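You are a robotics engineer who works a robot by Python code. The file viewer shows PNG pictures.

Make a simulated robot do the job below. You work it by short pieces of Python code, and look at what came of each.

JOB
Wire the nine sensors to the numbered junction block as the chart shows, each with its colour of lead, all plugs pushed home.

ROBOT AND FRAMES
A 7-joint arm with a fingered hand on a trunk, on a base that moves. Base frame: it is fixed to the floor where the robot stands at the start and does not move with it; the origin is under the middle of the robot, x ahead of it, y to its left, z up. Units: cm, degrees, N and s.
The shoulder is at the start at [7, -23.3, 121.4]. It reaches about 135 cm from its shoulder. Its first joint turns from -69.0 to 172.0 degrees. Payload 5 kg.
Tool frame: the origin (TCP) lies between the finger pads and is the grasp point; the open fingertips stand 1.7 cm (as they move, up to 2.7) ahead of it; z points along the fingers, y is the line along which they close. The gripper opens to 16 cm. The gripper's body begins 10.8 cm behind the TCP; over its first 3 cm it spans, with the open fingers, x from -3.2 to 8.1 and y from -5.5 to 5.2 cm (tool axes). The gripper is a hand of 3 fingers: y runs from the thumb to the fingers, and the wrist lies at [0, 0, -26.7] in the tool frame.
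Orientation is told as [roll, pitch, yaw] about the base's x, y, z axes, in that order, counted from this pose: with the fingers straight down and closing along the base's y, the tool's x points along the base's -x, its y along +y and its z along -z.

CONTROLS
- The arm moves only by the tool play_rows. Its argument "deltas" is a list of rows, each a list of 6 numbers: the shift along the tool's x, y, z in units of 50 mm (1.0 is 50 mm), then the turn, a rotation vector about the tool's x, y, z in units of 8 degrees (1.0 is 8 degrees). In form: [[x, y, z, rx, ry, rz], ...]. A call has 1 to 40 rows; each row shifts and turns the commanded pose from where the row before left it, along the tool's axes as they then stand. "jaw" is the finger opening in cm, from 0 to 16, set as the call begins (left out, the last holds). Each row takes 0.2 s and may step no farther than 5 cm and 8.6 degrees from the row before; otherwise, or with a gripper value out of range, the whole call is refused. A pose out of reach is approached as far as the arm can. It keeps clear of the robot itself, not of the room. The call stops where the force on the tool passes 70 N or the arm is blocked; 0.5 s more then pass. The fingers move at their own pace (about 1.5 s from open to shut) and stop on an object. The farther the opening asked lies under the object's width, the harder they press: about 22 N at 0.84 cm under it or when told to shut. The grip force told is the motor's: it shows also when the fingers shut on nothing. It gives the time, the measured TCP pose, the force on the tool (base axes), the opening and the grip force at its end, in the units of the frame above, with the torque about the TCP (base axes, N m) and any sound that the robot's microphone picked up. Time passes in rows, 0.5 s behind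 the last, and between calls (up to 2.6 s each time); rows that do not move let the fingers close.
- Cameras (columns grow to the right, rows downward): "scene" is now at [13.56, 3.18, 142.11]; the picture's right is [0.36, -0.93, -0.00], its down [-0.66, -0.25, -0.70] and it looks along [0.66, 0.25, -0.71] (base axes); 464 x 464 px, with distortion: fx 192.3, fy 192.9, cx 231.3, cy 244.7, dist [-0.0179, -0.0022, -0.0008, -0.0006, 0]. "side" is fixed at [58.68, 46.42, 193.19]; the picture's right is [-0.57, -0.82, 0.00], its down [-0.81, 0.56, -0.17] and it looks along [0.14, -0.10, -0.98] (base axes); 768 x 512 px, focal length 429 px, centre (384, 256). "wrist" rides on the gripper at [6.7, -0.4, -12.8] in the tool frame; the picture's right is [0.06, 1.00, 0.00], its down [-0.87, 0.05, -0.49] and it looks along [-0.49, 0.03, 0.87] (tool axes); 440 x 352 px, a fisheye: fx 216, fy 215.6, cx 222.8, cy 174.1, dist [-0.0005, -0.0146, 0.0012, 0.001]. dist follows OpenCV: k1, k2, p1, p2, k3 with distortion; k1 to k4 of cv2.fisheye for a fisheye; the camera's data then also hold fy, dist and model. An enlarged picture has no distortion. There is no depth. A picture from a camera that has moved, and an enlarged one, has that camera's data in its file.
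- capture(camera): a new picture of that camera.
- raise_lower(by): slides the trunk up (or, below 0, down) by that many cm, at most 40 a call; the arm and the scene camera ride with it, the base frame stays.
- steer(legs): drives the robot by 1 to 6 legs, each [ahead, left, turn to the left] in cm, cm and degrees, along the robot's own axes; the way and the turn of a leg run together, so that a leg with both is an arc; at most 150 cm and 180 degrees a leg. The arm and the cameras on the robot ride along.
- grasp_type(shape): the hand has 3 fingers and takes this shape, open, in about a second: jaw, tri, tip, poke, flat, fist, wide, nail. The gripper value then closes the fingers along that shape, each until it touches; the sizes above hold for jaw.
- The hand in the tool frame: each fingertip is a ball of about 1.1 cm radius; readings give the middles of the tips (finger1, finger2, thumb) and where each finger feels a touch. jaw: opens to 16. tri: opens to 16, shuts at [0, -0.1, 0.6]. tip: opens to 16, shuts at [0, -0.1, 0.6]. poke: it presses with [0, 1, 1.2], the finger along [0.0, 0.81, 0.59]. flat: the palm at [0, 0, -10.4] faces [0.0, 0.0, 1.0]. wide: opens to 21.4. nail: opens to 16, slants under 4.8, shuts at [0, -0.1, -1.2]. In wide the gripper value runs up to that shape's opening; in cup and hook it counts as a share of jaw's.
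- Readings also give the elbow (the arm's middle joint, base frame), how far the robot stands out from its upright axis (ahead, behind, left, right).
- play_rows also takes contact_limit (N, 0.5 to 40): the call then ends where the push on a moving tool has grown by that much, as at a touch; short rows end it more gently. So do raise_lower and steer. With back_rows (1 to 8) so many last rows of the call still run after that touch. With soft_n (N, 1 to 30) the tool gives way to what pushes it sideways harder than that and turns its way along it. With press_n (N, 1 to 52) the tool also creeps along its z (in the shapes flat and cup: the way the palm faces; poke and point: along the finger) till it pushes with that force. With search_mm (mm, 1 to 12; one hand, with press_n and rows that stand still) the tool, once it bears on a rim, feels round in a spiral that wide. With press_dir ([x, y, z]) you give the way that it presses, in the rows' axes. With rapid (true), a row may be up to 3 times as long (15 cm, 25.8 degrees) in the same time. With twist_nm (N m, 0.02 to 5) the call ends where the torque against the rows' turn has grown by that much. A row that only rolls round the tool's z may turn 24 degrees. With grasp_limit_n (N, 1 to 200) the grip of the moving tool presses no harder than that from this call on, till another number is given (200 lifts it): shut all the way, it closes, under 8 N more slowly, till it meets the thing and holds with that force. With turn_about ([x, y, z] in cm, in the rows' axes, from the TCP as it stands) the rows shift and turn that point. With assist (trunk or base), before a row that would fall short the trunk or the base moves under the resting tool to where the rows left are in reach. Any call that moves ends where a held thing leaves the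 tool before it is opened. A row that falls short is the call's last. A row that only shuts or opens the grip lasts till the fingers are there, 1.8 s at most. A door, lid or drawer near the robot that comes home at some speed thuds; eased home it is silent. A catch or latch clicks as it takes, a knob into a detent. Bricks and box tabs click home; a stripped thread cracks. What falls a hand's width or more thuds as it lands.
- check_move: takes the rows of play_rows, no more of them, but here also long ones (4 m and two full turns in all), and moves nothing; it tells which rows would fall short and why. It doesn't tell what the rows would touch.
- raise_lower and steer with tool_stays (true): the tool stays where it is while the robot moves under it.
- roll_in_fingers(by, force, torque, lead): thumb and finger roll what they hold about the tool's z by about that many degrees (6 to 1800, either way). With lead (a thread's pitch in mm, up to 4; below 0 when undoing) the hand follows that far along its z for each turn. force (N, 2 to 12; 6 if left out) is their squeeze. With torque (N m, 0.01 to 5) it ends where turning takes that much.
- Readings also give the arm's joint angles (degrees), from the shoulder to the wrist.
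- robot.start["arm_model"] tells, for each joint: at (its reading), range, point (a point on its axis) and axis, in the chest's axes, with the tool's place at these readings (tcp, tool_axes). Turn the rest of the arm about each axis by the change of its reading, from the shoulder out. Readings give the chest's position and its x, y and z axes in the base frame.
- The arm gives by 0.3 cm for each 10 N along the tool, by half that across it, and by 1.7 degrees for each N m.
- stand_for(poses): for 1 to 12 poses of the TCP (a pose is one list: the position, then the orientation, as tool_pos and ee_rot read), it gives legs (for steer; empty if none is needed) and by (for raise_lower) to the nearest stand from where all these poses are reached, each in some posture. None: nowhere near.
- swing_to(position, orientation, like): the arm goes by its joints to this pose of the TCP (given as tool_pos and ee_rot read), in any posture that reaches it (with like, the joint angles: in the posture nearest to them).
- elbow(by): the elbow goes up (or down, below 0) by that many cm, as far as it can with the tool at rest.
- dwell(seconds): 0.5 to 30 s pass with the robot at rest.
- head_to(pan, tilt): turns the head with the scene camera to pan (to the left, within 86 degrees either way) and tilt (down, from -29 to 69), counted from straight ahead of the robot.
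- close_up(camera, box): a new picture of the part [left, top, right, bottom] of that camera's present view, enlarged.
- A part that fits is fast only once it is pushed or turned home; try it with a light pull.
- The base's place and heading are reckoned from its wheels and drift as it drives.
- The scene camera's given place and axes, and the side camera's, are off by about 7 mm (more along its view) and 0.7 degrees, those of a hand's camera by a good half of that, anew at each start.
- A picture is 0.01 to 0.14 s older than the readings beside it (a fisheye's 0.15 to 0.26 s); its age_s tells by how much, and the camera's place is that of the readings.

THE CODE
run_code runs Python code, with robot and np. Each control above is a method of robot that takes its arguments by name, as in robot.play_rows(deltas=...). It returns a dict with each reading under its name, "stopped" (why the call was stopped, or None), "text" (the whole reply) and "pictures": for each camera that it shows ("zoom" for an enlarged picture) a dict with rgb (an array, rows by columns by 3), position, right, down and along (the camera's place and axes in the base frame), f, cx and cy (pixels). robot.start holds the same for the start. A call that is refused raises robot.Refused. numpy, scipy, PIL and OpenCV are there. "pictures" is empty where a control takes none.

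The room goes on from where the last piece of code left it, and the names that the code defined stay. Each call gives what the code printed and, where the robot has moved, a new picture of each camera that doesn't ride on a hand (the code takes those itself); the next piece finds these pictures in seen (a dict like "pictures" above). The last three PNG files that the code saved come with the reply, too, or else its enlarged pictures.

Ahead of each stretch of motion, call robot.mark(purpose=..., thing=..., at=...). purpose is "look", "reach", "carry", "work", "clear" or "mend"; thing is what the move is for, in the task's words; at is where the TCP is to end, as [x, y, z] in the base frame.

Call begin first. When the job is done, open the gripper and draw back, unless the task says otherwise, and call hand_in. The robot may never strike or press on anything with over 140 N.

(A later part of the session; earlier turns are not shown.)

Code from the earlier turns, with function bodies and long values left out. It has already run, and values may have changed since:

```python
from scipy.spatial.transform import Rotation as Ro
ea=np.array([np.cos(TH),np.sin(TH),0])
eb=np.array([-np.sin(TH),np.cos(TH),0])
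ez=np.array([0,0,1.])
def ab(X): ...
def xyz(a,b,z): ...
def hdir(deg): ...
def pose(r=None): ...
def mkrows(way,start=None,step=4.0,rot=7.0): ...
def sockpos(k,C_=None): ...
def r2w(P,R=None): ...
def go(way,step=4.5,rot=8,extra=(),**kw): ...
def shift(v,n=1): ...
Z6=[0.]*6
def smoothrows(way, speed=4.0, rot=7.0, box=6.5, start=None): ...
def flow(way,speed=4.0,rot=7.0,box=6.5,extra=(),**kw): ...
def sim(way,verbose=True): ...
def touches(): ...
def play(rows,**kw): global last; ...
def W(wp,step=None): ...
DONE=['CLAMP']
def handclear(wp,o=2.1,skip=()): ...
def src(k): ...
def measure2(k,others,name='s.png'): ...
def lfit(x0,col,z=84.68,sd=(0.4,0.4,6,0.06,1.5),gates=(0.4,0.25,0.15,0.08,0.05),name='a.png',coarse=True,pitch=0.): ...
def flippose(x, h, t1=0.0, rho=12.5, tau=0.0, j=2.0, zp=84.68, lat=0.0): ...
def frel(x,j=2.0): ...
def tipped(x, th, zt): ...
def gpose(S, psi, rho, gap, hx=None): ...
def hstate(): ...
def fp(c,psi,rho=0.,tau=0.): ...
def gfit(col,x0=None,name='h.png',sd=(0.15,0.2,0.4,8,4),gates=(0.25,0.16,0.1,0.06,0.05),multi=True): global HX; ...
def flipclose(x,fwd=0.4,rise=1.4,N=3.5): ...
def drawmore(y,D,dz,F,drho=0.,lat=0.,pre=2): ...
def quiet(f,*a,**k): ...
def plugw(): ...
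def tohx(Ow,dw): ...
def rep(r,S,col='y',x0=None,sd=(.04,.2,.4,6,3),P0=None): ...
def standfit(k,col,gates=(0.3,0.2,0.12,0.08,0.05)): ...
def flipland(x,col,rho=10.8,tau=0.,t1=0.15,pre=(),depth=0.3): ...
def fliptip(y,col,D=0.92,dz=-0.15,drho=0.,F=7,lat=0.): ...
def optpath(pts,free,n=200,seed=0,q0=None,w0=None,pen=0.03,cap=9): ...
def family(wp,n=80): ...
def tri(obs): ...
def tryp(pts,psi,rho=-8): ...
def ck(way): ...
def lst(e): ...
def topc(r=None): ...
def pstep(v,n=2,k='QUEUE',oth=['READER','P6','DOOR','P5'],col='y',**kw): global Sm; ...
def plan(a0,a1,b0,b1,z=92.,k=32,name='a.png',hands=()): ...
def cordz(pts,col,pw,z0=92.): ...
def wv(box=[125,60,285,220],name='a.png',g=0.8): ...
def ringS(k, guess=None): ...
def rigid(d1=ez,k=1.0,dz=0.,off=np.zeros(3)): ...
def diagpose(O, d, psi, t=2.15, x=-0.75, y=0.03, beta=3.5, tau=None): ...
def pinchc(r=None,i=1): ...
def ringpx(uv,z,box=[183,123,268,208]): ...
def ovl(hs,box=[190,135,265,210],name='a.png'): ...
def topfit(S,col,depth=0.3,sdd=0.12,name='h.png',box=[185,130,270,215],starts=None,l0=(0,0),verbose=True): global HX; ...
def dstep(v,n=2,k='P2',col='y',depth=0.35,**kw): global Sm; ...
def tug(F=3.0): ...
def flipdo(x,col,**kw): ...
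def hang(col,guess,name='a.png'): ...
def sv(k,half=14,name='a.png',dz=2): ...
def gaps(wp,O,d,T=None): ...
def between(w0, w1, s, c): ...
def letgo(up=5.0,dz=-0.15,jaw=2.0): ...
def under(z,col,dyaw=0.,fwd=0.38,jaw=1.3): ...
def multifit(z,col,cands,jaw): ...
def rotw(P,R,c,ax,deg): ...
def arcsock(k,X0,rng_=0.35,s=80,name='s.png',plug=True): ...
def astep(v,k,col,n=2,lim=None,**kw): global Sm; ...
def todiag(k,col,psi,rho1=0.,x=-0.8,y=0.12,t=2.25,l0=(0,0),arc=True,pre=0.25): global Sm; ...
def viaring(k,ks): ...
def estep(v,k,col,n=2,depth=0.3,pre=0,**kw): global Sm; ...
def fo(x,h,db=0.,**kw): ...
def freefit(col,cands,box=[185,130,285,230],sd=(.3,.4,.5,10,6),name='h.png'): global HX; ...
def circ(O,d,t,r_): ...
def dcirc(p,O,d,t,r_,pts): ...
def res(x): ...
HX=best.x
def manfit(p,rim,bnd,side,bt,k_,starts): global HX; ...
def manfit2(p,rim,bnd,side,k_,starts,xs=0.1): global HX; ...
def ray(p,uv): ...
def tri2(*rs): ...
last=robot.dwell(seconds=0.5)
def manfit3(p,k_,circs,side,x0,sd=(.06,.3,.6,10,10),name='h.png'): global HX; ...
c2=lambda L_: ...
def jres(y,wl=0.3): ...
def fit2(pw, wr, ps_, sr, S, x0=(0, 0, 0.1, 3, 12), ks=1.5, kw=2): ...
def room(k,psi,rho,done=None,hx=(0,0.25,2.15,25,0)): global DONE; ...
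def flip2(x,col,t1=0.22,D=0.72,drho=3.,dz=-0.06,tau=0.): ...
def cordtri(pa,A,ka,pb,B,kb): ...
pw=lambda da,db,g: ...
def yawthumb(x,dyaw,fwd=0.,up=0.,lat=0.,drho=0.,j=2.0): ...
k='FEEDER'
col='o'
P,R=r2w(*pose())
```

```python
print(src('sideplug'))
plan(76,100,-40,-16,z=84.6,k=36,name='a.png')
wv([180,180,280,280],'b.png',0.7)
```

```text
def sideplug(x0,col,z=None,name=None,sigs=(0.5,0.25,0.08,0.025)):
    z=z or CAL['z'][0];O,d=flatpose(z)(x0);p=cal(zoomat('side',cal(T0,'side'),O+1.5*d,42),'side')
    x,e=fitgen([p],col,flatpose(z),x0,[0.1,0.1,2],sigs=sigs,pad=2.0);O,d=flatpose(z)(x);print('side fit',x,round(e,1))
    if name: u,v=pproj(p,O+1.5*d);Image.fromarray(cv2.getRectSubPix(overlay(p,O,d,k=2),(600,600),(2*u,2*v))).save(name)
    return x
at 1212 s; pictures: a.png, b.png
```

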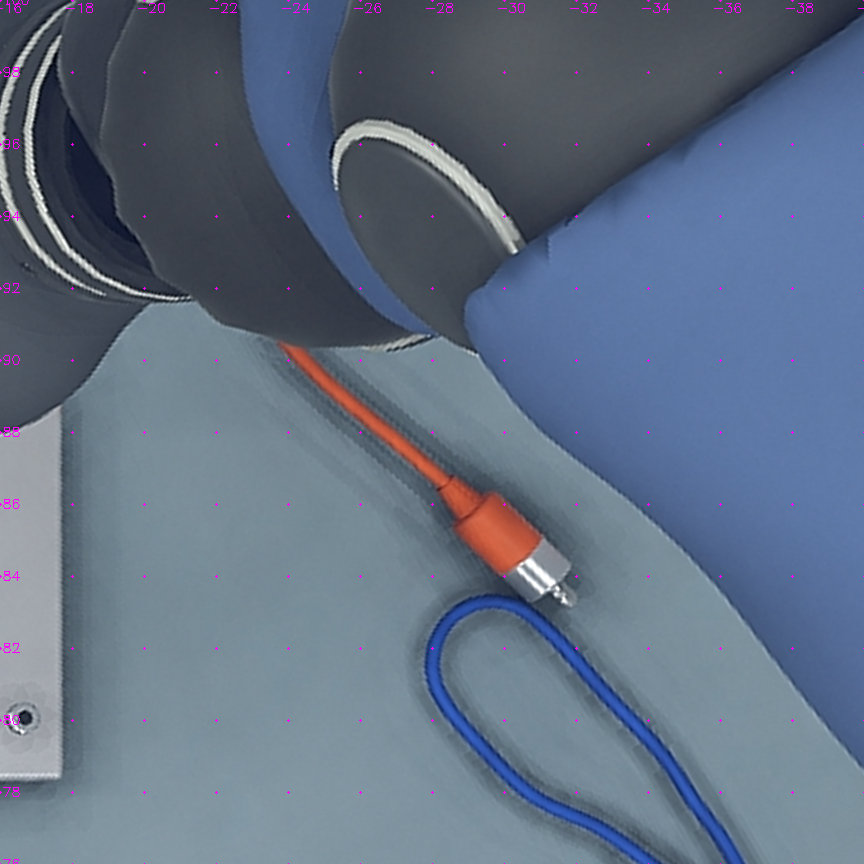

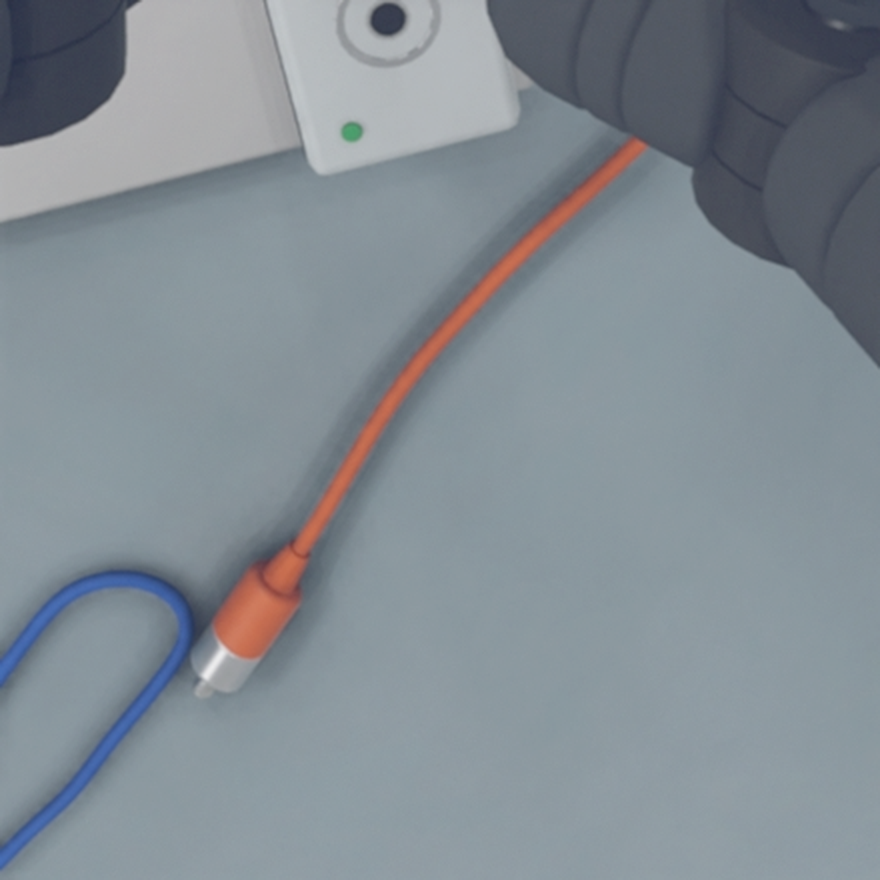

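```python
x2=lfit(np.r_[83.75,-31.3,-133,84.68,0],'o',z=84.68,sd=(.5,.5,6,.05,.3),name='b.png')
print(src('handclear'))
for psi in (-200,-180,-160,-140,-120,-100,-80,-60,-45,-30,-15,0,20):
    print(psi,[room('P9',psi,rho,DONE) for rho in (-26,)])
```

```text
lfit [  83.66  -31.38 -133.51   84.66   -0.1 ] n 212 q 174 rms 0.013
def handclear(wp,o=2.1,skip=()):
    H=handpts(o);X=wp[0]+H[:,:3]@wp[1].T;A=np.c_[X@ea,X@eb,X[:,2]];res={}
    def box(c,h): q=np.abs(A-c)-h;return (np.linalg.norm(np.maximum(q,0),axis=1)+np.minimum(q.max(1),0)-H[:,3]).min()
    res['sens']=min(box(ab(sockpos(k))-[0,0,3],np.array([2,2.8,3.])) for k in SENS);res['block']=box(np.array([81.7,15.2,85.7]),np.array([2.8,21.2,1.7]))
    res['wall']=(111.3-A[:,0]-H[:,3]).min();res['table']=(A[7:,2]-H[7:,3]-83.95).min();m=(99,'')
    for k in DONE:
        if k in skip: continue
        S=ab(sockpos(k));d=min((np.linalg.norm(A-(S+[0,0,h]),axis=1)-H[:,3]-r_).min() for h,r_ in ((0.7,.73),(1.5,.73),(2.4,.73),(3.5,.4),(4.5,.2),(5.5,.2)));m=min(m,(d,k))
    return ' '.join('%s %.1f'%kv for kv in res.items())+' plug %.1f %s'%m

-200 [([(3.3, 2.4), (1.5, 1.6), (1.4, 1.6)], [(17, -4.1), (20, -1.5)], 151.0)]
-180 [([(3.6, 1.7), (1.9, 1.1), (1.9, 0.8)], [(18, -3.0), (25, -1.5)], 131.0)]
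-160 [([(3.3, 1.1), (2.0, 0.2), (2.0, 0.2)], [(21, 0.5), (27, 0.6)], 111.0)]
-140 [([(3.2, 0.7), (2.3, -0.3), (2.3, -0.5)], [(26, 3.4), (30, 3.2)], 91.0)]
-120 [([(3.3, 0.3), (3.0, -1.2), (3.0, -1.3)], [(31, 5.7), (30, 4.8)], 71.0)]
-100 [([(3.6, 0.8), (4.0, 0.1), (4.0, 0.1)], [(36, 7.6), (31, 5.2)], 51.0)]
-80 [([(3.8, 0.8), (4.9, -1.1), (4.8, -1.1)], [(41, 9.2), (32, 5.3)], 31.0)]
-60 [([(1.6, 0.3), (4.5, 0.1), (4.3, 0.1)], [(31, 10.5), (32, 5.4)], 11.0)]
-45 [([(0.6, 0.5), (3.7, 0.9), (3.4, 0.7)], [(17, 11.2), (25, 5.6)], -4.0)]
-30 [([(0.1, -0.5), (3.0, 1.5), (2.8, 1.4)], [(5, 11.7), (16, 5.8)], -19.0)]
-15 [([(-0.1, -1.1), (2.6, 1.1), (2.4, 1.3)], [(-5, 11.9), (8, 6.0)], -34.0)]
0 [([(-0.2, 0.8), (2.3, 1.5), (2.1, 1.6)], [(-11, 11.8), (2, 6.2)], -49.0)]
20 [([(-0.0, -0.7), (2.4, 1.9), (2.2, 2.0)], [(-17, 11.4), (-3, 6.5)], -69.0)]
at 1212 s; pictures: b.png
```

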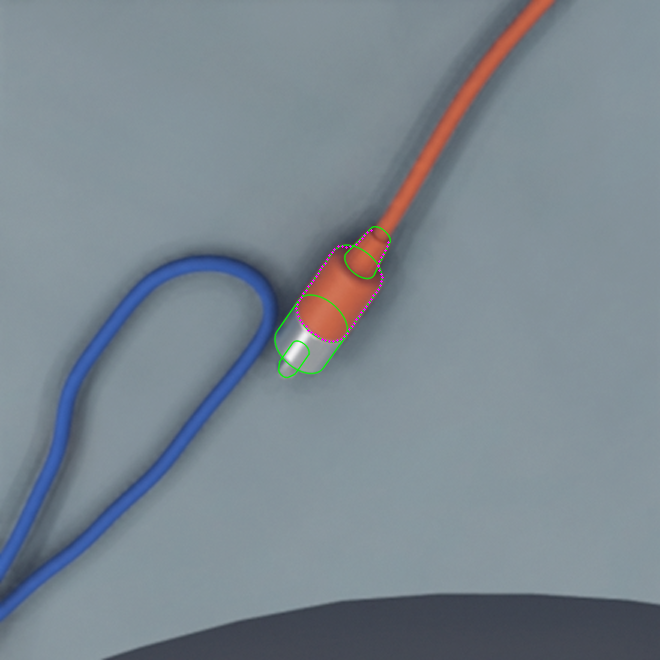

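```python
print(room('P9',-152,-26,DONE),room('P9',-155,-22,DONE))
wh=flippose(x2,0.55,t1=0.2,rho=13.5)
P,R=r2w(*pose());print(ab(P))
way=[fp((89.5,-16,101.5),-175,0,0),fp((86.5,-26,95),-148,8,0),flippose(x2,2.5,t1=0.2,rho=13.5),wh]
print(sim(way))
for w in way: print(handclear(w,2.0))
```

```text
([(3.2, 1.0), (2.0, 0.0), (2.0, -0.1)], [(23, 1.8), (28, 1.7)], 103.0) ([(3.0, 1.0), (2.0, 0.1), (2.0, 0.0)], [(23, 1.4), (29, 1.9)], 106.0)
[ 90.88  -5.38 102.65]
    [ 89. -16. 102.] [ 31. 103. -61.  99. -59.   6. 114.] m 25 chart 14.5 wall 16.5
    [ 86. -26.  96.] [ 24. 100. -63.  87. -59.   9.  78.] m 25 chart 19.4 wall 15.1
    [ 85. -30.  89.] [ 20.  94. -63.  81. -60.   3.  62.] m 24 chart 24.7 wall 14.3
    [ 85. -30.  87.] [ 20.  93. -63.  80. -59.   3.  61.] m 25 chart 24.8 wall 14.3
(24.008311174995526, 14.543506532614806, 14.289393964429792, 0.006820547980937003)
sens 10.5 block 16.6 wall 14.8 table 16.6 plug 9.3 FEEDER
sens 8.2 block 18.1 wall 17.2 table 9.8 plug 14.6 FEEDER
sens 7.2 block 17.5 wall 17.2 table 3.0 plug 16.1 FEEDER
sens 6.9 block 17.1 wall 17.2 table 1.1 plug 16.1 FEEDER
at 1212 s; pictures: none, as the robot has not moved
```

```python
robot.mark(purpose='reach',thing='other plug of the orange FEEDER lead',at=[float(v) for v in wh[0]-0.8*ez])
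wh=flippose(x2,0.9,t1=0.2,rho=13.5)
r=flow(way[:-1]+[wh],speed=3.0,rot=7,box=3,extra=[Z6],jaw=2.0,grasp_limit_n=20)
x2=lfit(x2,'o',z=84.68,sd=(.5,.5,6,.05,.3));o=frel(x2)
```

```text
rows 15
t 1215.8 stopped: None
  tool_pos [90.0, 9.38, 87.21] | ee_rot [-13.6, 0.1, -18.3] | ft_force [0.3, 0.3, 0.0] | torque [0.01, 0.0, -0.02] | opening 2.04 | grip_force 0.1 | fingertips [[1.43, 2.13, 0.61], [-1.45, 2.08, 0.59], [-0.04, -2.28, 0.5]] | joint angles [19.8, 92.2, -63.3, 80.5, -59.0, 1.9, 62.0] | elbow [64.06, 1.7, 150.84]
  * joints allow a turn about the tool's z of [110.0, -230.0]
   pinch ab [ 86.16 -29.02  86.72] psi 111.5 tilt -5.9 roll -15.1 elbow ab [ 59. -24. 151.] chart 24.2 wall 14.2
lfit [  83.68  -31.1  -133.65   84.69   -0.02] n 164 q 129 rms 0.013
   t/lat/up  thumb [1.19 0.35 2.52] f1 [5.27 1.89 1.48] f2 [ 5.32 -1.11  1.44]  yaw err 0.5
at 1216 s; pictures: scene, side, a.png
```

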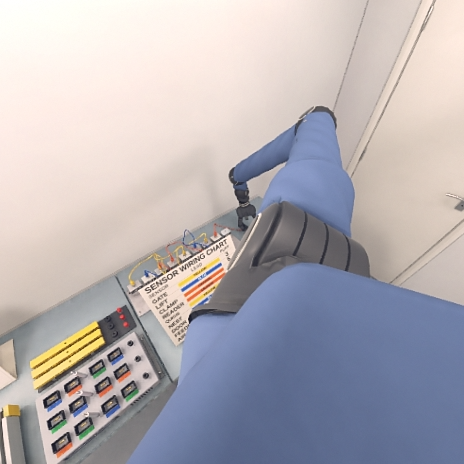

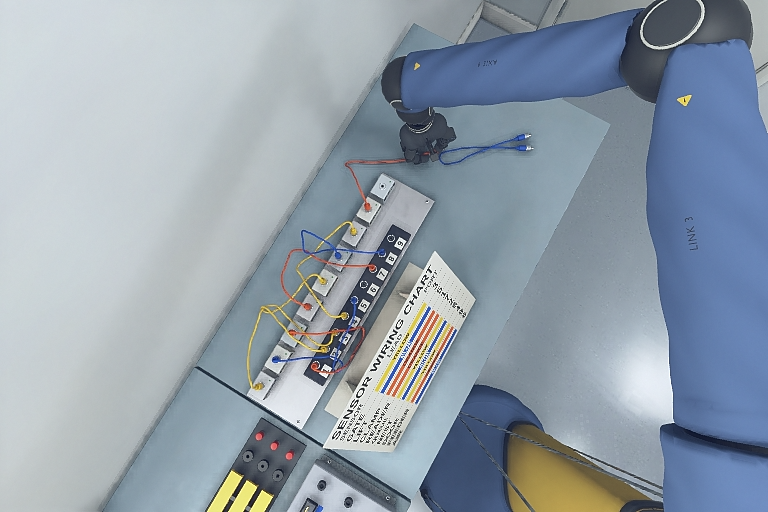

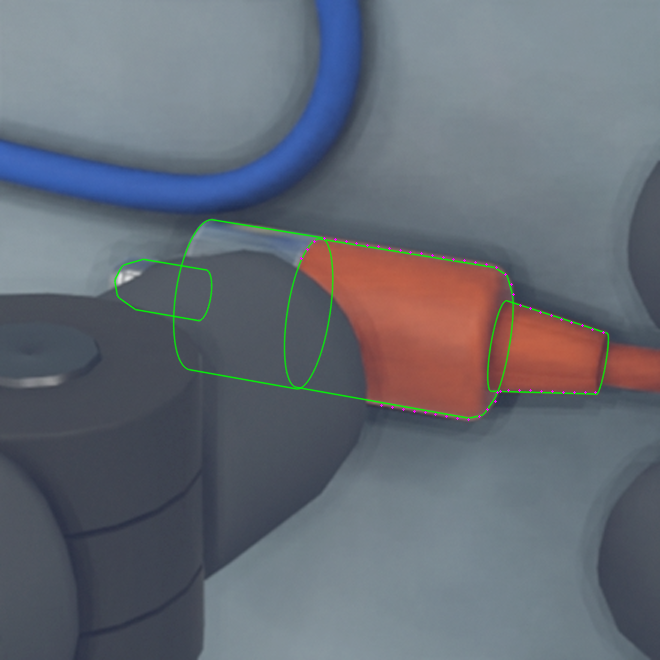

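```python
def flip3(x,col,rho=13.5):
    r=play(mkrows([W(flippose(x,0.17,t1=0.2,rho=rho),0.5)],rot=3)+[Z6,Z6])
    y=lfit(x,col,z=84.68,sd=(0.3,0.3,5,0.05,1.0),coarse=False,name=None);o=frel(y);ye=(np.degrees(np.arctan2(-r2w(*pose())[1][:,1]@eb,-r2w(*pose())[1][:,1]@ea))-y[2]+180)%360-180
    dn=o[2,2]-1.83+0.2;f,l=o[2,0]-0.18,-o[2,1]
    r=play(mkrows([W(yawthumb(y,-ye,up=-min(0.1,dn/3),lat=l,fwd=f),0.3),W(yawthumb(y,-ye,up=-dn,lat=l,fwd=f),0.2)],rot=3)+[Z6,Z6]);F=r['mean force'][2];print('landed',ab(np.array(r['mean force'])));touches()
    y=lfit(y,col,z=84.68,sd=(0.3,0.3,5,0.05,1.0),coarse=False,name='b.png');o=frel(y);t=last.get('touch') or [None]*3
    if not(abs(o[2,1])<0.2 and 0.02<o[2,0]<0.33 and F>1.0 and not(t[0] or t[1])): print('not drawn');return y,o,None
    drawmore(y,0.66+0.8*(o[2,0]-0.06),-0.05,7,drho=0.5,lat=-o[2,1]*0.8,pre=1)
    r=play([Z6]);print(r['ft_force'],r['fingertips']);touches()
    x_=tipped(y,24,y[3]-0.73);z=lfit(x_,col,z=x_[3],pitch=x_[4],sd=(0.2,0.2,3,0.04,4),coarse=False);return y,frel(z),z
y,o,z=flip3(x2,'o')
```

```text
lfit [  83.51  -31.02 -133.3    84.68    0.9 ] n 203 q 181 rms 0.009
   t/lat/up  thumb [0.08 0.05 1.96] f1 [4.2  1.52 0.98] f2 [ 4.21 -1.48  0.97]  yaw err -0.5
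landed [0.03 0.03 1.25]
   touch [None, None, array([ 83.79, -30.88,  85.52])] tips [array([ 85.66, -26.85,  85.57]), array([ 87.72, -28.86,  85.62]), array([ 83.84, -30.86,  86.7 ])]
lfit [  83.64  -31.1  -133.59   84.7     0.35] n 180 q 156 rms 0.010
   t/lat/up  thumb [0.29 0.02 1.97] f1 [4.39 1.53 0.95] f2 [ 4.43 -1.47  0.94]  yaw err 0.2
draw None F fwd 0.1 lat -0.8 up 6.5
   touch [None, None, array([ 83.52, -31.14,  85.62])] tips [array([ 85.17, -27.36,  85.25]), array([ 87.23, -29.37,  85.3 ]), array([ 83.36, -31.31,  86.57])]
[-0.7, 0.2, 7.2] [[1.43, 2.13, 0.61], [-1.45, 2.08, 0.59], [0.04, -2.25, 0.48]]
   touch [None, None, array([ 83.59, -31.13,  85.6 ])] tips [array([ 85.16, -27.38,  85.24]), array([ 87.22, -29.39,  85.29]), array([ 83.27, -31.4 ,  86.44])]
lfit [  83.45  -31.18 -131.52   84.62  -28.29] n 165 q 150 rms 0.008
   t/lat/up  thumb [ 0.63 -0.05  1.65] f1 [ 3.76  1.31 -1.27] f2 [ 3.69 -1.69 -1.24]  yaw err -1.9
at 1220 s; pictures: scene, side, b.png, a.png
```

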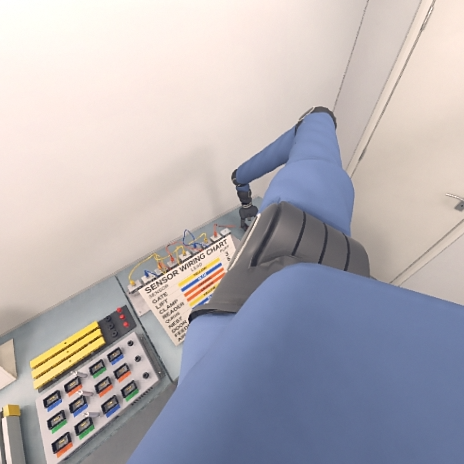

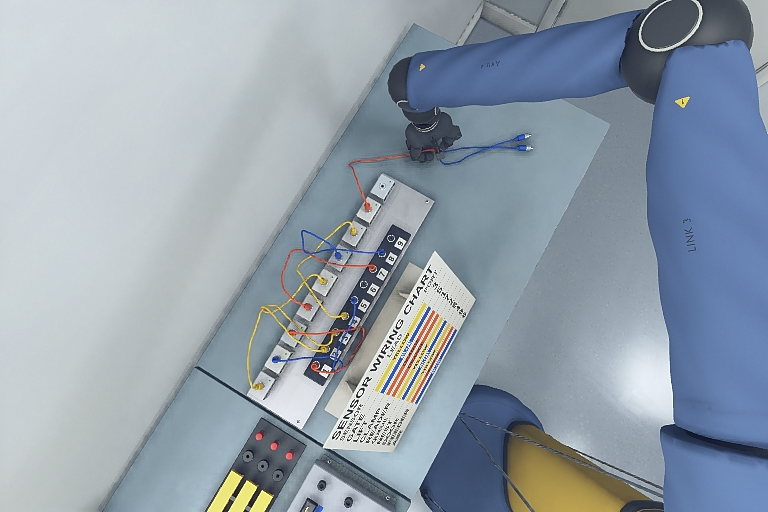

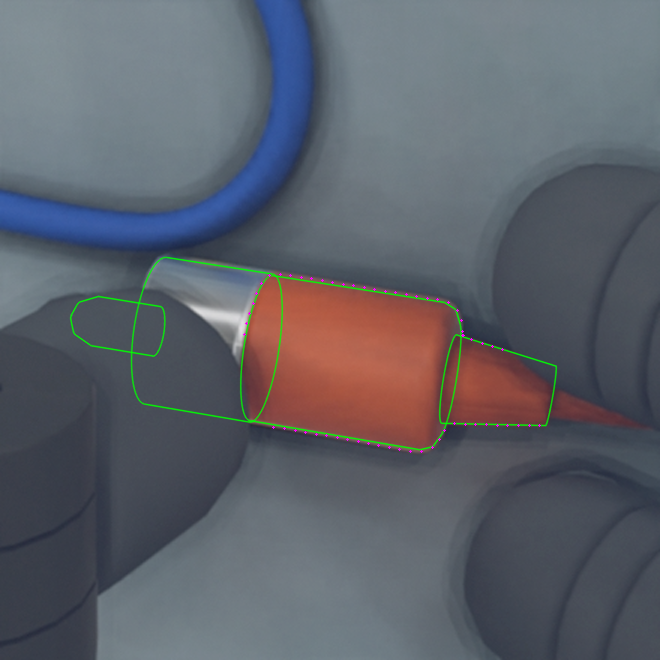

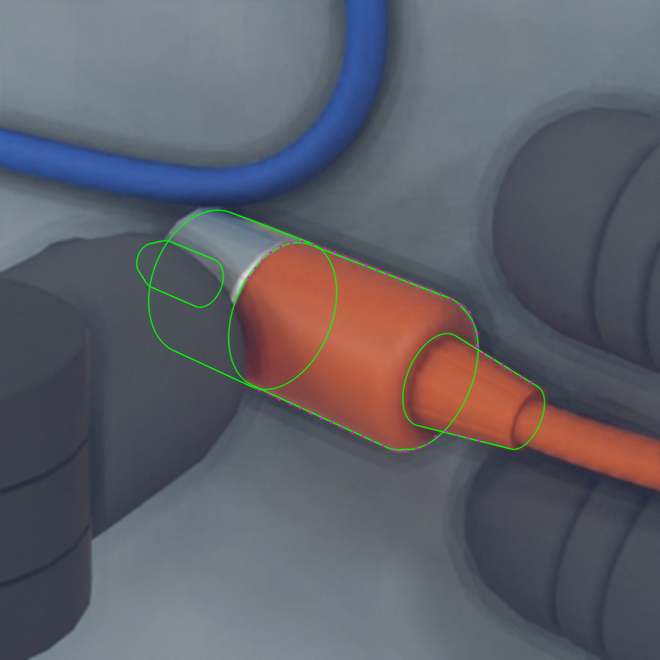

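```python
zz=z.copy();zz[2]=-133.4
r=flipclose(zz,fwd=0.48,rise=1.4)
r=play([Z6]);print(r['fingertips'],r['opening'],r['grip_force'],r.get('touch'))
gfit('o',x0=[0,0.3,2.3,28,0],sd=(.15,.25,.5,10,5));print(HX,hstate())
```

```text
shut None [-0.02  0.67 -1.  ] 0.87 3.6 [[1.52, 0.64, 0.48], [-1.48, 0.69, 0.62], [0.06, -2.08, 0.45]] [[0.7, 0.23, 0.4], [-0.62, 0.37, 0.42], [0.07, -1.24, 0.94]]
[[1.52, 0.64, 0.48], [-1.48, 0.69, 0.62], [0.06, -2.08, 0.45]] 0.87 4.2 [[0.72, 0.2, 0.4], [-0.56, 0.43, 0.39], [0.07, -1.23, 0.9]]
gfit [ 0.03 -0.14  2.12 23.96  2.63] pin end [ 0.15 -1.24  3.08] n 99 q 94 rms 0.006 sd [0.04 0.04 0.08 1.31 1.26] t of pads [2.48 2.51 1.47] gaps [0.04 0.06 0.08]
[ 0.03 -0.14  2.12 23.96  2.63] pin tip [ 83.04 -31.38  84.62] psi -133.2 rho 13.8 tau 0.3 lean [25.73 23.92]
at 1223 s; pictures: scene, side, h.png
```

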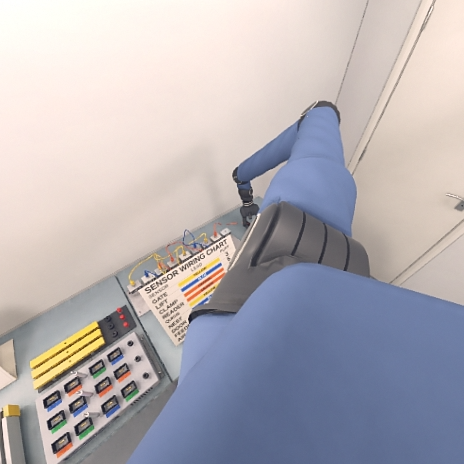

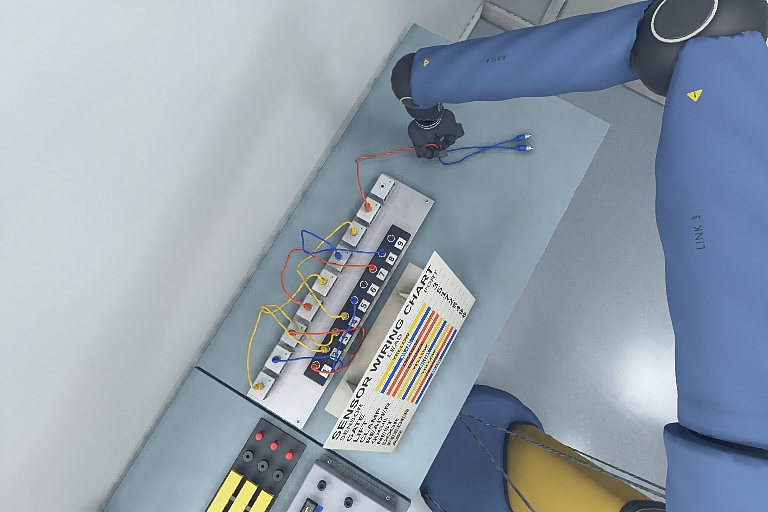

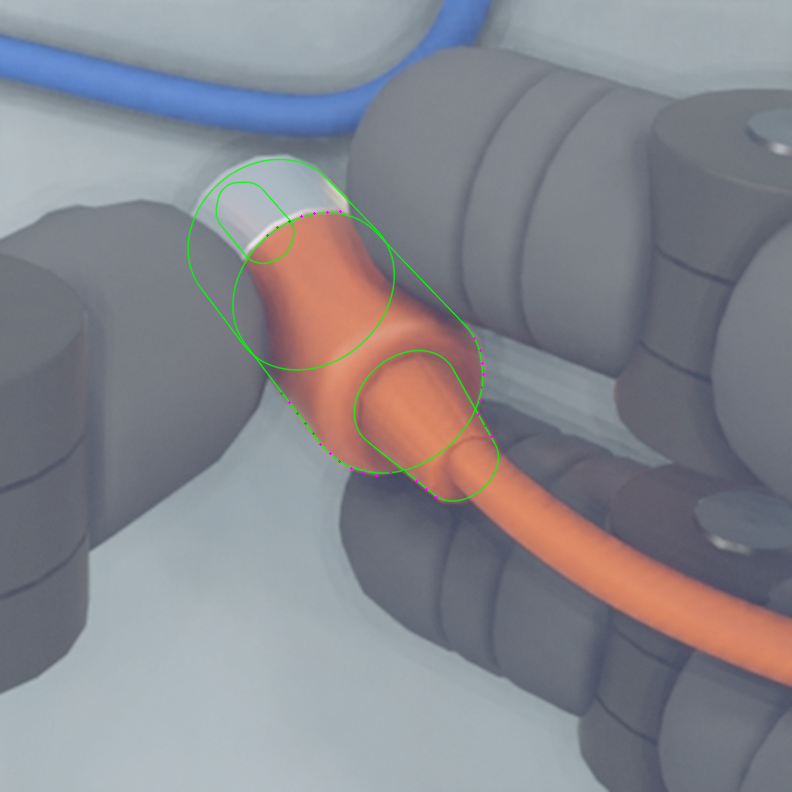

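```python
k='P9';col='o';OTH=['AIR','P6'];S=sockpos(k);psi=-151;rho=-23
way=[gpose(xyz(84.5,-29,89),-135,8,0),gpose(xyz(87.5,-21,96),-140,-3,0),gpose(xyz(89,-11,100),-146,-12,0),gpose(xyz(86.5,-3.5,99),-150,-15,0),gpose(xyz(83.4,-3.4,94),psi,-19,0),gpose(S-0.4*eb,psi,rho,1.8)]
print(hstate());print(sim(way))
for w in way: print(handclear(w,0.8))
plan(78,106,-24,12,z=93,k=24,name='a.png',hands=[(way[-1],(0,255,0))])
```

```text
pin tip [ 83.04 -31.38  84.62] psi -133.2 rho 13.8 tau 0.3 lean [25.73 23.92]
    [ 86. -28.  92.] [ 19. 100. -65.  89. -51.   4.  68.] m 30 chart 23.4 wall 16.4
    [ 88. -20.  99.] [ 24. 106. -66.  99. -44.   6.  78.] m 35 chart 19.7 wall 18.4
    [ 89. -11. 104.] [ 29. 109. -66. 110. -40.   1.  90.] m 34 chart 14.0 wall 19.0
    [ 87.  -3. 103.] [ 30. 108. -67. 118. -38.  -8. 100.] m 26 chart 7.7 wall 20.8
    [84. -3. 98.] [ 29. 108. -76. 120. -24. -13.  97.] m 24 chart 3.1 wall 24.4
    [83. -3. 93.] [ 27. 105. -82. 118. -12. -15.  92.] m 25 chart 1.5 wall 27.1
(24.012443058602127, 1.464321776324227, 16.44342547885583, 0.005613816791958944)
sens 7.6 block 17.5 wall 19.1 table 6.4 plug 15.1 FEEDER
sens 8.3 block 16.3 wall 16.8 table 13.9 plug 11.0 FEEDER
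sens 11.7 block 15.7 wall 16.1 table 18.3 plug 7.2 FEEDER
sens 11.1 block 13.3 wall 18.9 table 17.4 plug 6.4 FEEDER
sens 7.4 block 8.1 wall 22.6 table 12.5 plug 4.4 P8
sens 4.2 block 3.2 wall 23.6 table 7.7 plug 1.6 P8
at 1223 s; pictures: a.png
```

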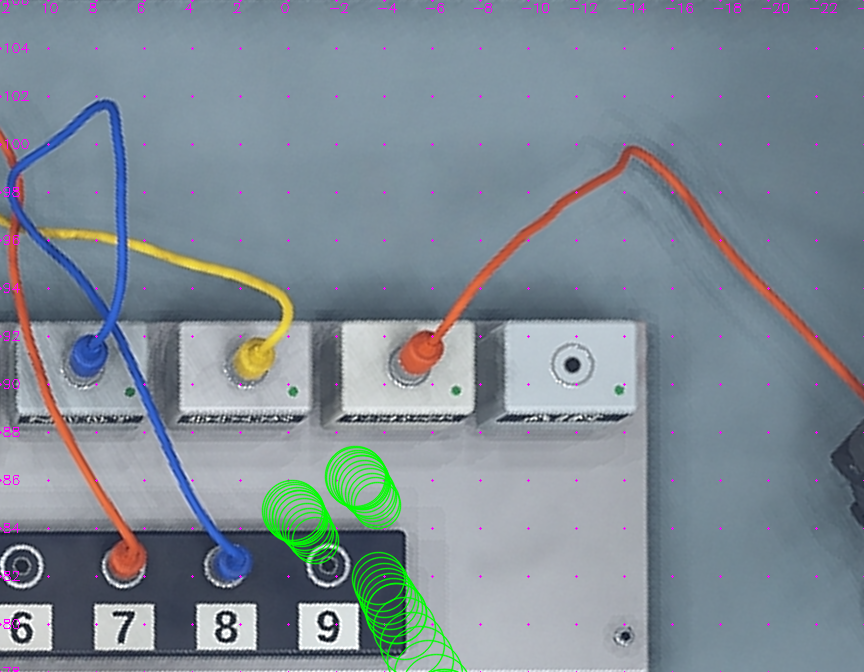

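```python
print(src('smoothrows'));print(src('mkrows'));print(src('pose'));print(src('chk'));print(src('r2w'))
P,R=pose()
rows=smoothrows(way,2.2,5,3)
for r_ in rows:
    P=P+R@(np.array(r_[:3])*5);R=R@Ro.from_rotvec(np.radians(np.array(r_[3:])*8)).as_matrix()
print(len(rows),ab(r2w(P,R)[0]-way[-1][0]))
```

```text
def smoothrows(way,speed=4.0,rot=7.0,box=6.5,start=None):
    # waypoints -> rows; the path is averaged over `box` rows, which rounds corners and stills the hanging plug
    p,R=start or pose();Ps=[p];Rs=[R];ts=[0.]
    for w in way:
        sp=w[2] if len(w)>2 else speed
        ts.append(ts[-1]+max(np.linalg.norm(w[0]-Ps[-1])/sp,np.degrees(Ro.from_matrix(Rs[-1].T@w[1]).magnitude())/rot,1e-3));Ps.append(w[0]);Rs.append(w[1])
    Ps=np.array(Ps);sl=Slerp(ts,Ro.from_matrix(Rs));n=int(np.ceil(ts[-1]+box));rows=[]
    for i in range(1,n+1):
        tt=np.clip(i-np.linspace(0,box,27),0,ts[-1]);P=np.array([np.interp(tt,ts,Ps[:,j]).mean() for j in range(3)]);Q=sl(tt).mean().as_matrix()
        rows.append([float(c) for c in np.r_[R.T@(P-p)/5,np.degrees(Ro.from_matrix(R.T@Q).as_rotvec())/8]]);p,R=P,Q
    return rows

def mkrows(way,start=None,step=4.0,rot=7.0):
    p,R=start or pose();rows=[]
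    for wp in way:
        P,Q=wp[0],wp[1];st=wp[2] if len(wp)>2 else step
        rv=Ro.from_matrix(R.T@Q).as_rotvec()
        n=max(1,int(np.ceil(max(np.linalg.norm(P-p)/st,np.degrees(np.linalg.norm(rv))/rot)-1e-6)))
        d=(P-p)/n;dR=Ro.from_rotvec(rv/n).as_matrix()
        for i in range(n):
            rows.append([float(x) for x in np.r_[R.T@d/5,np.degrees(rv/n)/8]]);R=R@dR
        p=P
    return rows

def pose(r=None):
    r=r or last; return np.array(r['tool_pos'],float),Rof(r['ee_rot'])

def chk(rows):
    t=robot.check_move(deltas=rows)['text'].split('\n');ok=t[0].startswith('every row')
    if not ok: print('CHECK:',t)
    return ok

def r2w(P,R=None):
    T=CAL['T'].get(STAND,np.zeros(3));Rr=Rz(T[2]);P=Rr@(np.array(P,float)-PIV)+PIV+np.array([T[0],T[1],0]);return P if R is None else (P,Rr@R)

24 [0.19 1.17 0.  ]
at 1223 s; pictures: none, as the robot has not moved
```

```python
psi=-149
way[-2]=gpose(xyz(83.4,-3.4,94),psi,-19,0);way[-1]=gpose(S-0.25*eb,psi,rho,1.8)
ww=[W(w) for w in way];print(len(ww[0]),sim(way,False))
P,R=pose()
for r_ in smoothrows(ww,2.2,5,3):
    P=P+R@(np.array(r_[:3])*5);R=R@Ro.from_rotvec(np.radians(np.array(r_[3:])*8)).as_matrix()
e=ab(r2w(P,R)[0]-way[-1][0]);print(e);assert np.abs(e).max()<0.05
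robot.mark(purpose='carry',thing='orange FEEDER lead to port 9',at=[float(v) for v in W(gpose(S,psi,rho,-0.5))[0]])
r=flow(ww,speed=2.2,rot=5,box=3,extra=[Z6],jaw=0,grasp_limit_n=3.8)
gfit('o',x0=HX,sd=(.1,.25,.4,8,4));Sm=measure2(k,OTH);print(hstate())
```

```text
2 (24.29081147611623, 1.6039625031649782, 16.44342547885583, 0.005680053983973228)
[-0. -0.  0.]
rows 25
t 1227.7 stopped: None
  tool_pos [76.75, 31.28, 92.87] | ee_rot [22.7, -2.4, -34.2] | ft_force [0.5, -0.8, -0.2] | torque [-0.01, 0.01, 0.0] | opening 0.77 | grip_force 3.5 | fingertips [[1.56, 0.61, 0.56], [-1.48, 0.69, 0.62], [0.06, -2.08, 0.45]] | joint angles [27.0, 104.9, -82.3, 117.8, -11.8, -13.7, 90.4] | elbow [58.94, -2.87, 161.47]
  * touch [[0.7, 0.2, 0.38], [-0.68, 0.27, 0.41], [-0.13, -1.07, 0.84]]
  * joints allow a turn about the tool's z of [80.0, -260.0]
   pinch ab [83.45 -3.51 92.37] psi 95.9 tilt 7.8 roll 18.9 elbow ab [ 52. -26. 161.] chart 1.7 wall 27.8
gfit [ 0.   -0.12  2.13 22.68  1.84] pin end [ 0.09 -1.17  3.12] n 104 q 89 rms 0.017 sd [0.04 0.03 0.08 1.22 1.2 ] t of pads [2.4  2.47 1.51] gaps [0.09 0.04 0.11]
   P9 off [-0.06  0.19] q 0.72
   AIR off [-0.08  0.21] q 0.56
   P6 off [-0.06  0.19] q 0.76
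socket shift [-0.09  0.17  0.08] rot [0.03 0.04 0.19] sd [0.01 0.01 0.02] px 0.3 ['P9', 'AIR', 'P6']
pin end - socket [ 0.22 -0.34  1.77]
pin tip [83.1  -2.9  89.24] psi -148.1 rho -22.7 tau 2.4 lean [-0.3   0.46]
at 1228 s; pictures: scene, side, h.png, s.png
```

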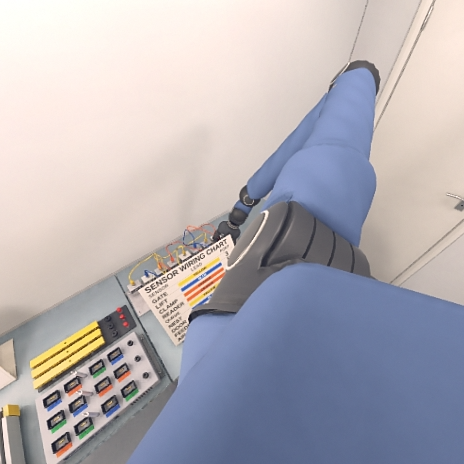

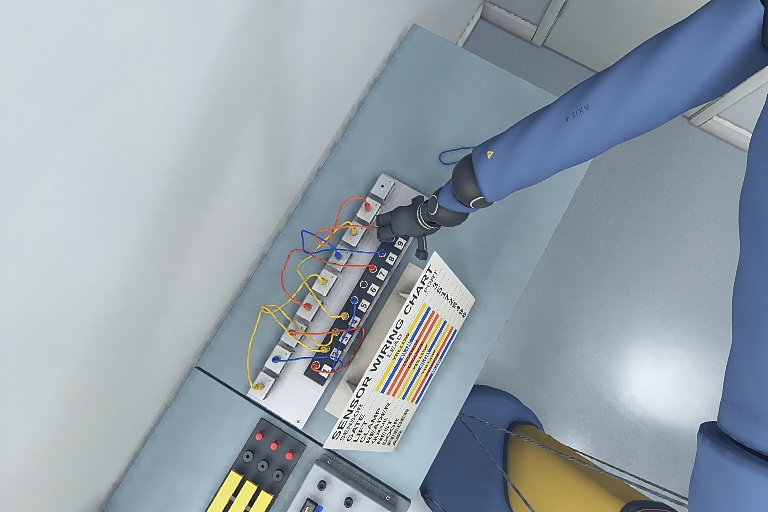

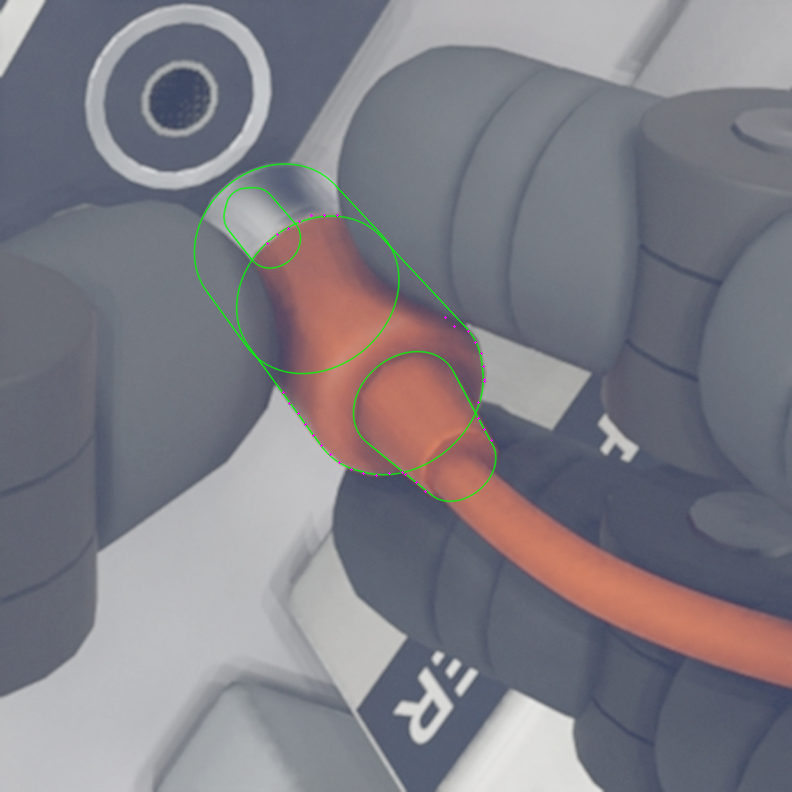

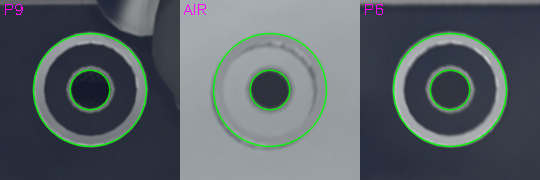

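```python
rho=-22.5;psi=-148
ws=gpose(Sm,psi,rho,-0.8);print(sim([gpose(Sm,psi,rho,0.35),ws]),handclear(ws,0.8),handclear(ws,1.45))
r=go([W(gpose(Sm,psi,rho,0.9),0.5),W(gpose(Sm,psi,rho,0.35),0.3)],rot=3,extra=[Z6],jaw=0,grasp_limit_n=4.2)
quiet(gfit0,col,x0=HX,sd=(.04,.2,.4,6,3),multi=False);Sm=measure2(k,OTH);rep(r,Sm,col)
```

```text
[83. -3. 91.] [ 27. 104. -82. 117. -12. -13.  90.] m 27 chart 1.5 wall 27.6
    [83. -3. 90.] [ 27. 103. -83. 116. -11. -13.  89.] m 28 chart 1.5 wall 27.6
(27.266545433190032, 1.5085696836999523, 27.614650950760947, 0.0005526221897331614) sens 3.0 block 0.7 wall 23.7 table 5.2 plug 0.6 P8 sens 2.9 block 0.6 wall 23.6 table 5.1 plug 0.6 P8
t 1229.4 stopped: None
  tool_pos [76.48, 31.2, 91.51] | ee_rot [22.6, -1.8, -33.3] | ft_force [0.7, 0.2, 0.0] | torque [0.02, -0.05, 0.02] | opening 0.82 | grip_force 4.8 | fingertips [[1.56, 0.61, 0.56], [-1.48, 0.69, 0.62], [0.06, -2.08, 0.45]] | joint angles [26.6, 103.9, -82.7, 116.8, -11.3, -12.8, 89.3] | elbow [59.61, -2.29, 160.56]
  * touch [[0.67, 0.29, 0.39], [-0.7, 0.3, 0.4], [0.0, -1.13, 0.82]]
  * joints allow a turn about the tool's z of [80.0, -260.0]
   pinch ab [83.18 -3.45 91.01] psi 96.6 tilt 8.3 roll 18.6 elbow ab [ 53. -26. 161.] chart 1.7 wall 27.9
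   P9 off [-0.09  0.21] q 0.36
   AIR off [-0.11  0.22] q 0.55
   P6 off [-0.08  0.24] q 0.76
socket shift [-0.16  0.02  0.01] rot [0.05 0.05 0.  ] sd [0.01 0.01 0.02] px 0.1 ['P9', 'AIR', 'P6']
pin end - socket [-0.   -0.12  0.47]
heard None None F [ 0.72 -0.11  0.  ] z 91.51 hx [-0.02 -0.09  2.17 23.23  2.22] pin [ 0.   -0.13  0.45] lean [ 0.8 -0. ] tips y [0.61, 0.69, -2.08] g 4.8 th [0.0, -1.13, 0.82]
at 1229 s; pictures: scene, side, s.png, h.png
```

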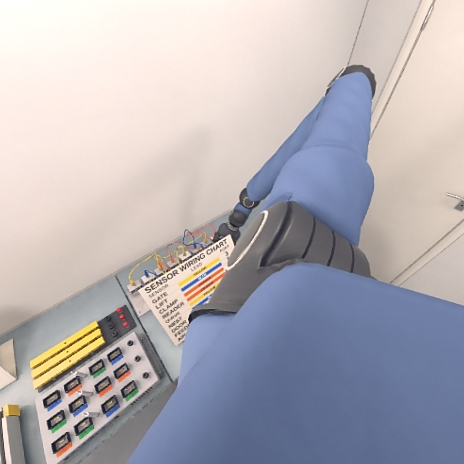

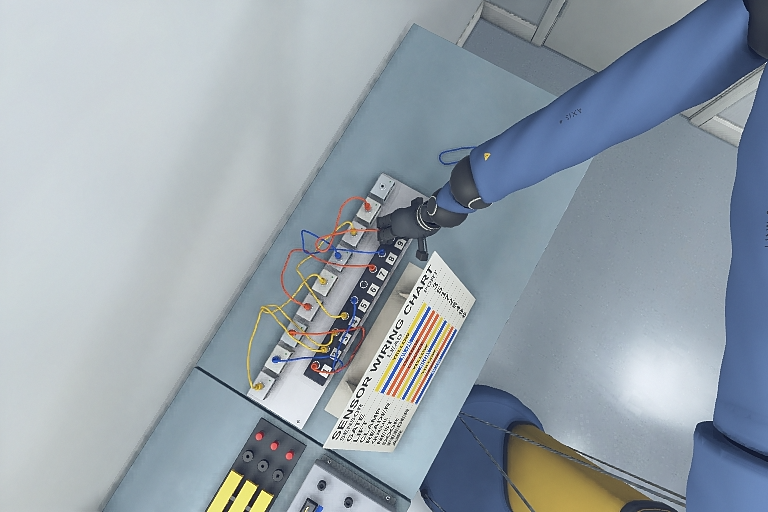

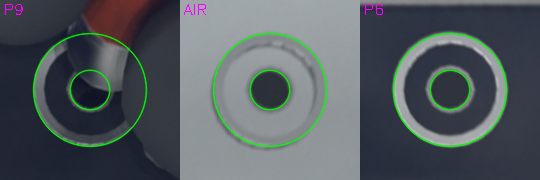

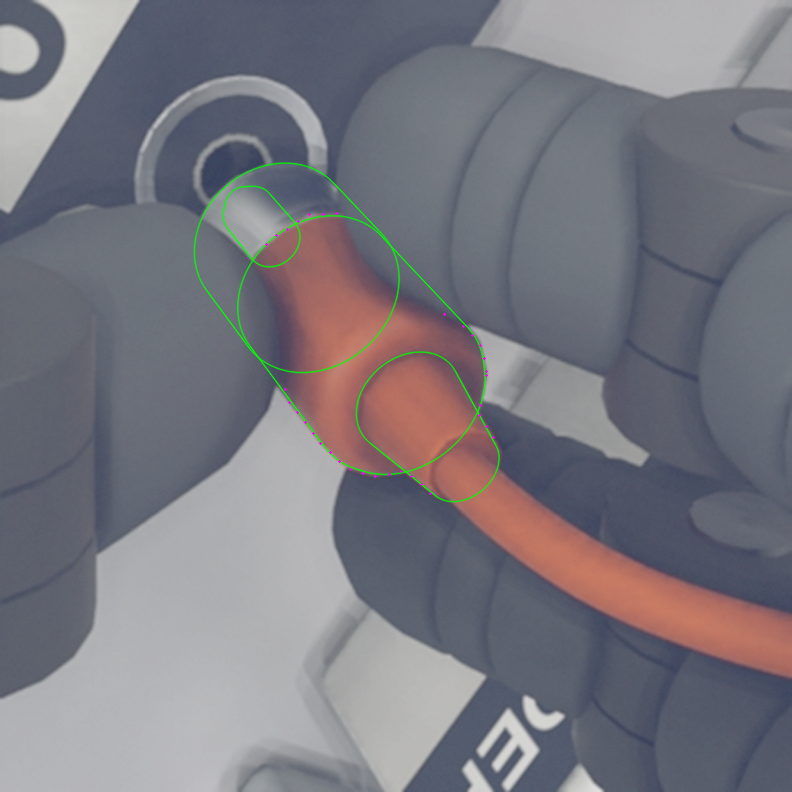

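```python
r=play(mkrows([W(gpose(Sm,psi,rho,0.12),0.2),W(gpose(Sm,psi,rho,-0.33),0.15)],rot=3)+[Z6,Z6])
Sm=quiet(measure2,k,OTH);rep(r,Sm,col)
```

```text
heard None None F [-0.54 -0.4   3.41] z 90.77 hx [-0.03 -0.03  2.09 22.57  2.1 ] pin [-0.   -0.01 -0.13] lean [-0.1  0.1] tips y [0.61, 0.69, -2.01] g 4.8 th [0.05, -0.95, 0.77]
at 1231 s; pictures: scene, side, s.png, h.png
```

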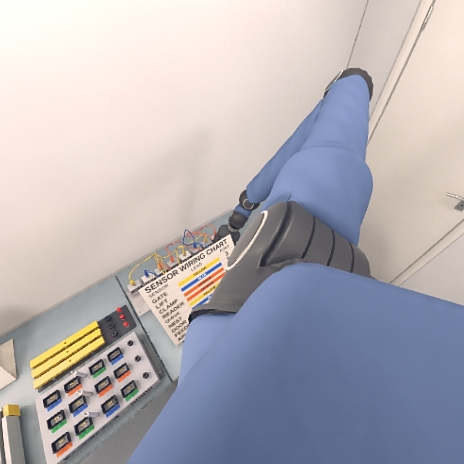

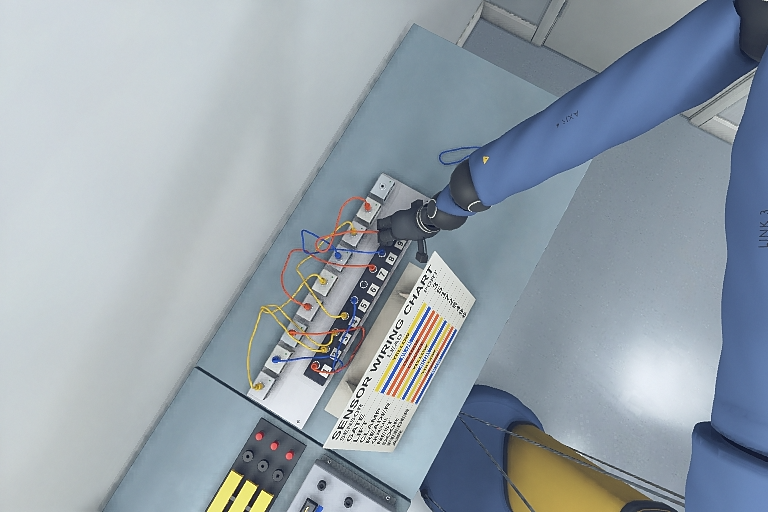

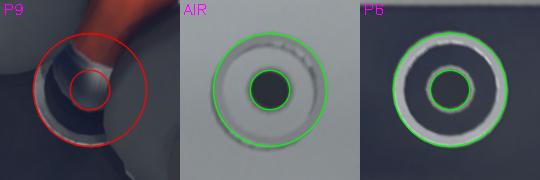

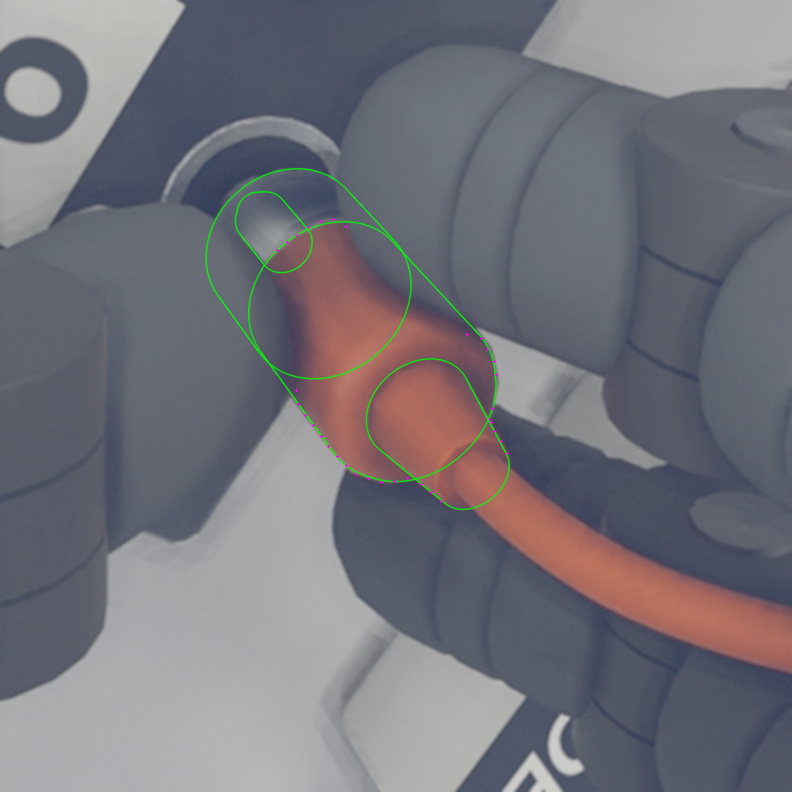

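```python
robot.mark(purpose='work',thing='press the orange plug into port 9',at=[float(v) for v in pose()[0]-0.5*ez])
r=play([Z6]+shift(-0.38*ez+0.09*hdir(psi),3)+[Z6,Z6],jaw=0,grasp_limit_n=6.2)
Sm=quiet(measure2,k,OTH);rep(r,Sm,col);print(r['fingertips'])
```

```text
heard None None F [-0.82 -0.51  4.97] z 90.51 hx [-0.03  0.03  1.98 22.51  2.14] pin [ 0.07 -0.01 -0.26] lean [-0.2  0.1] tips y [0.44, 0.62, -1.89] g 5.2 th [0.02, -0.92, 0.65]
[[1.54, 0.44, 0.55], [-1.45, 0.62, 0.52], [0.0, -1.89, 0.3]]
at 1232 s; pictures: scene, side, s.png, h.png
```

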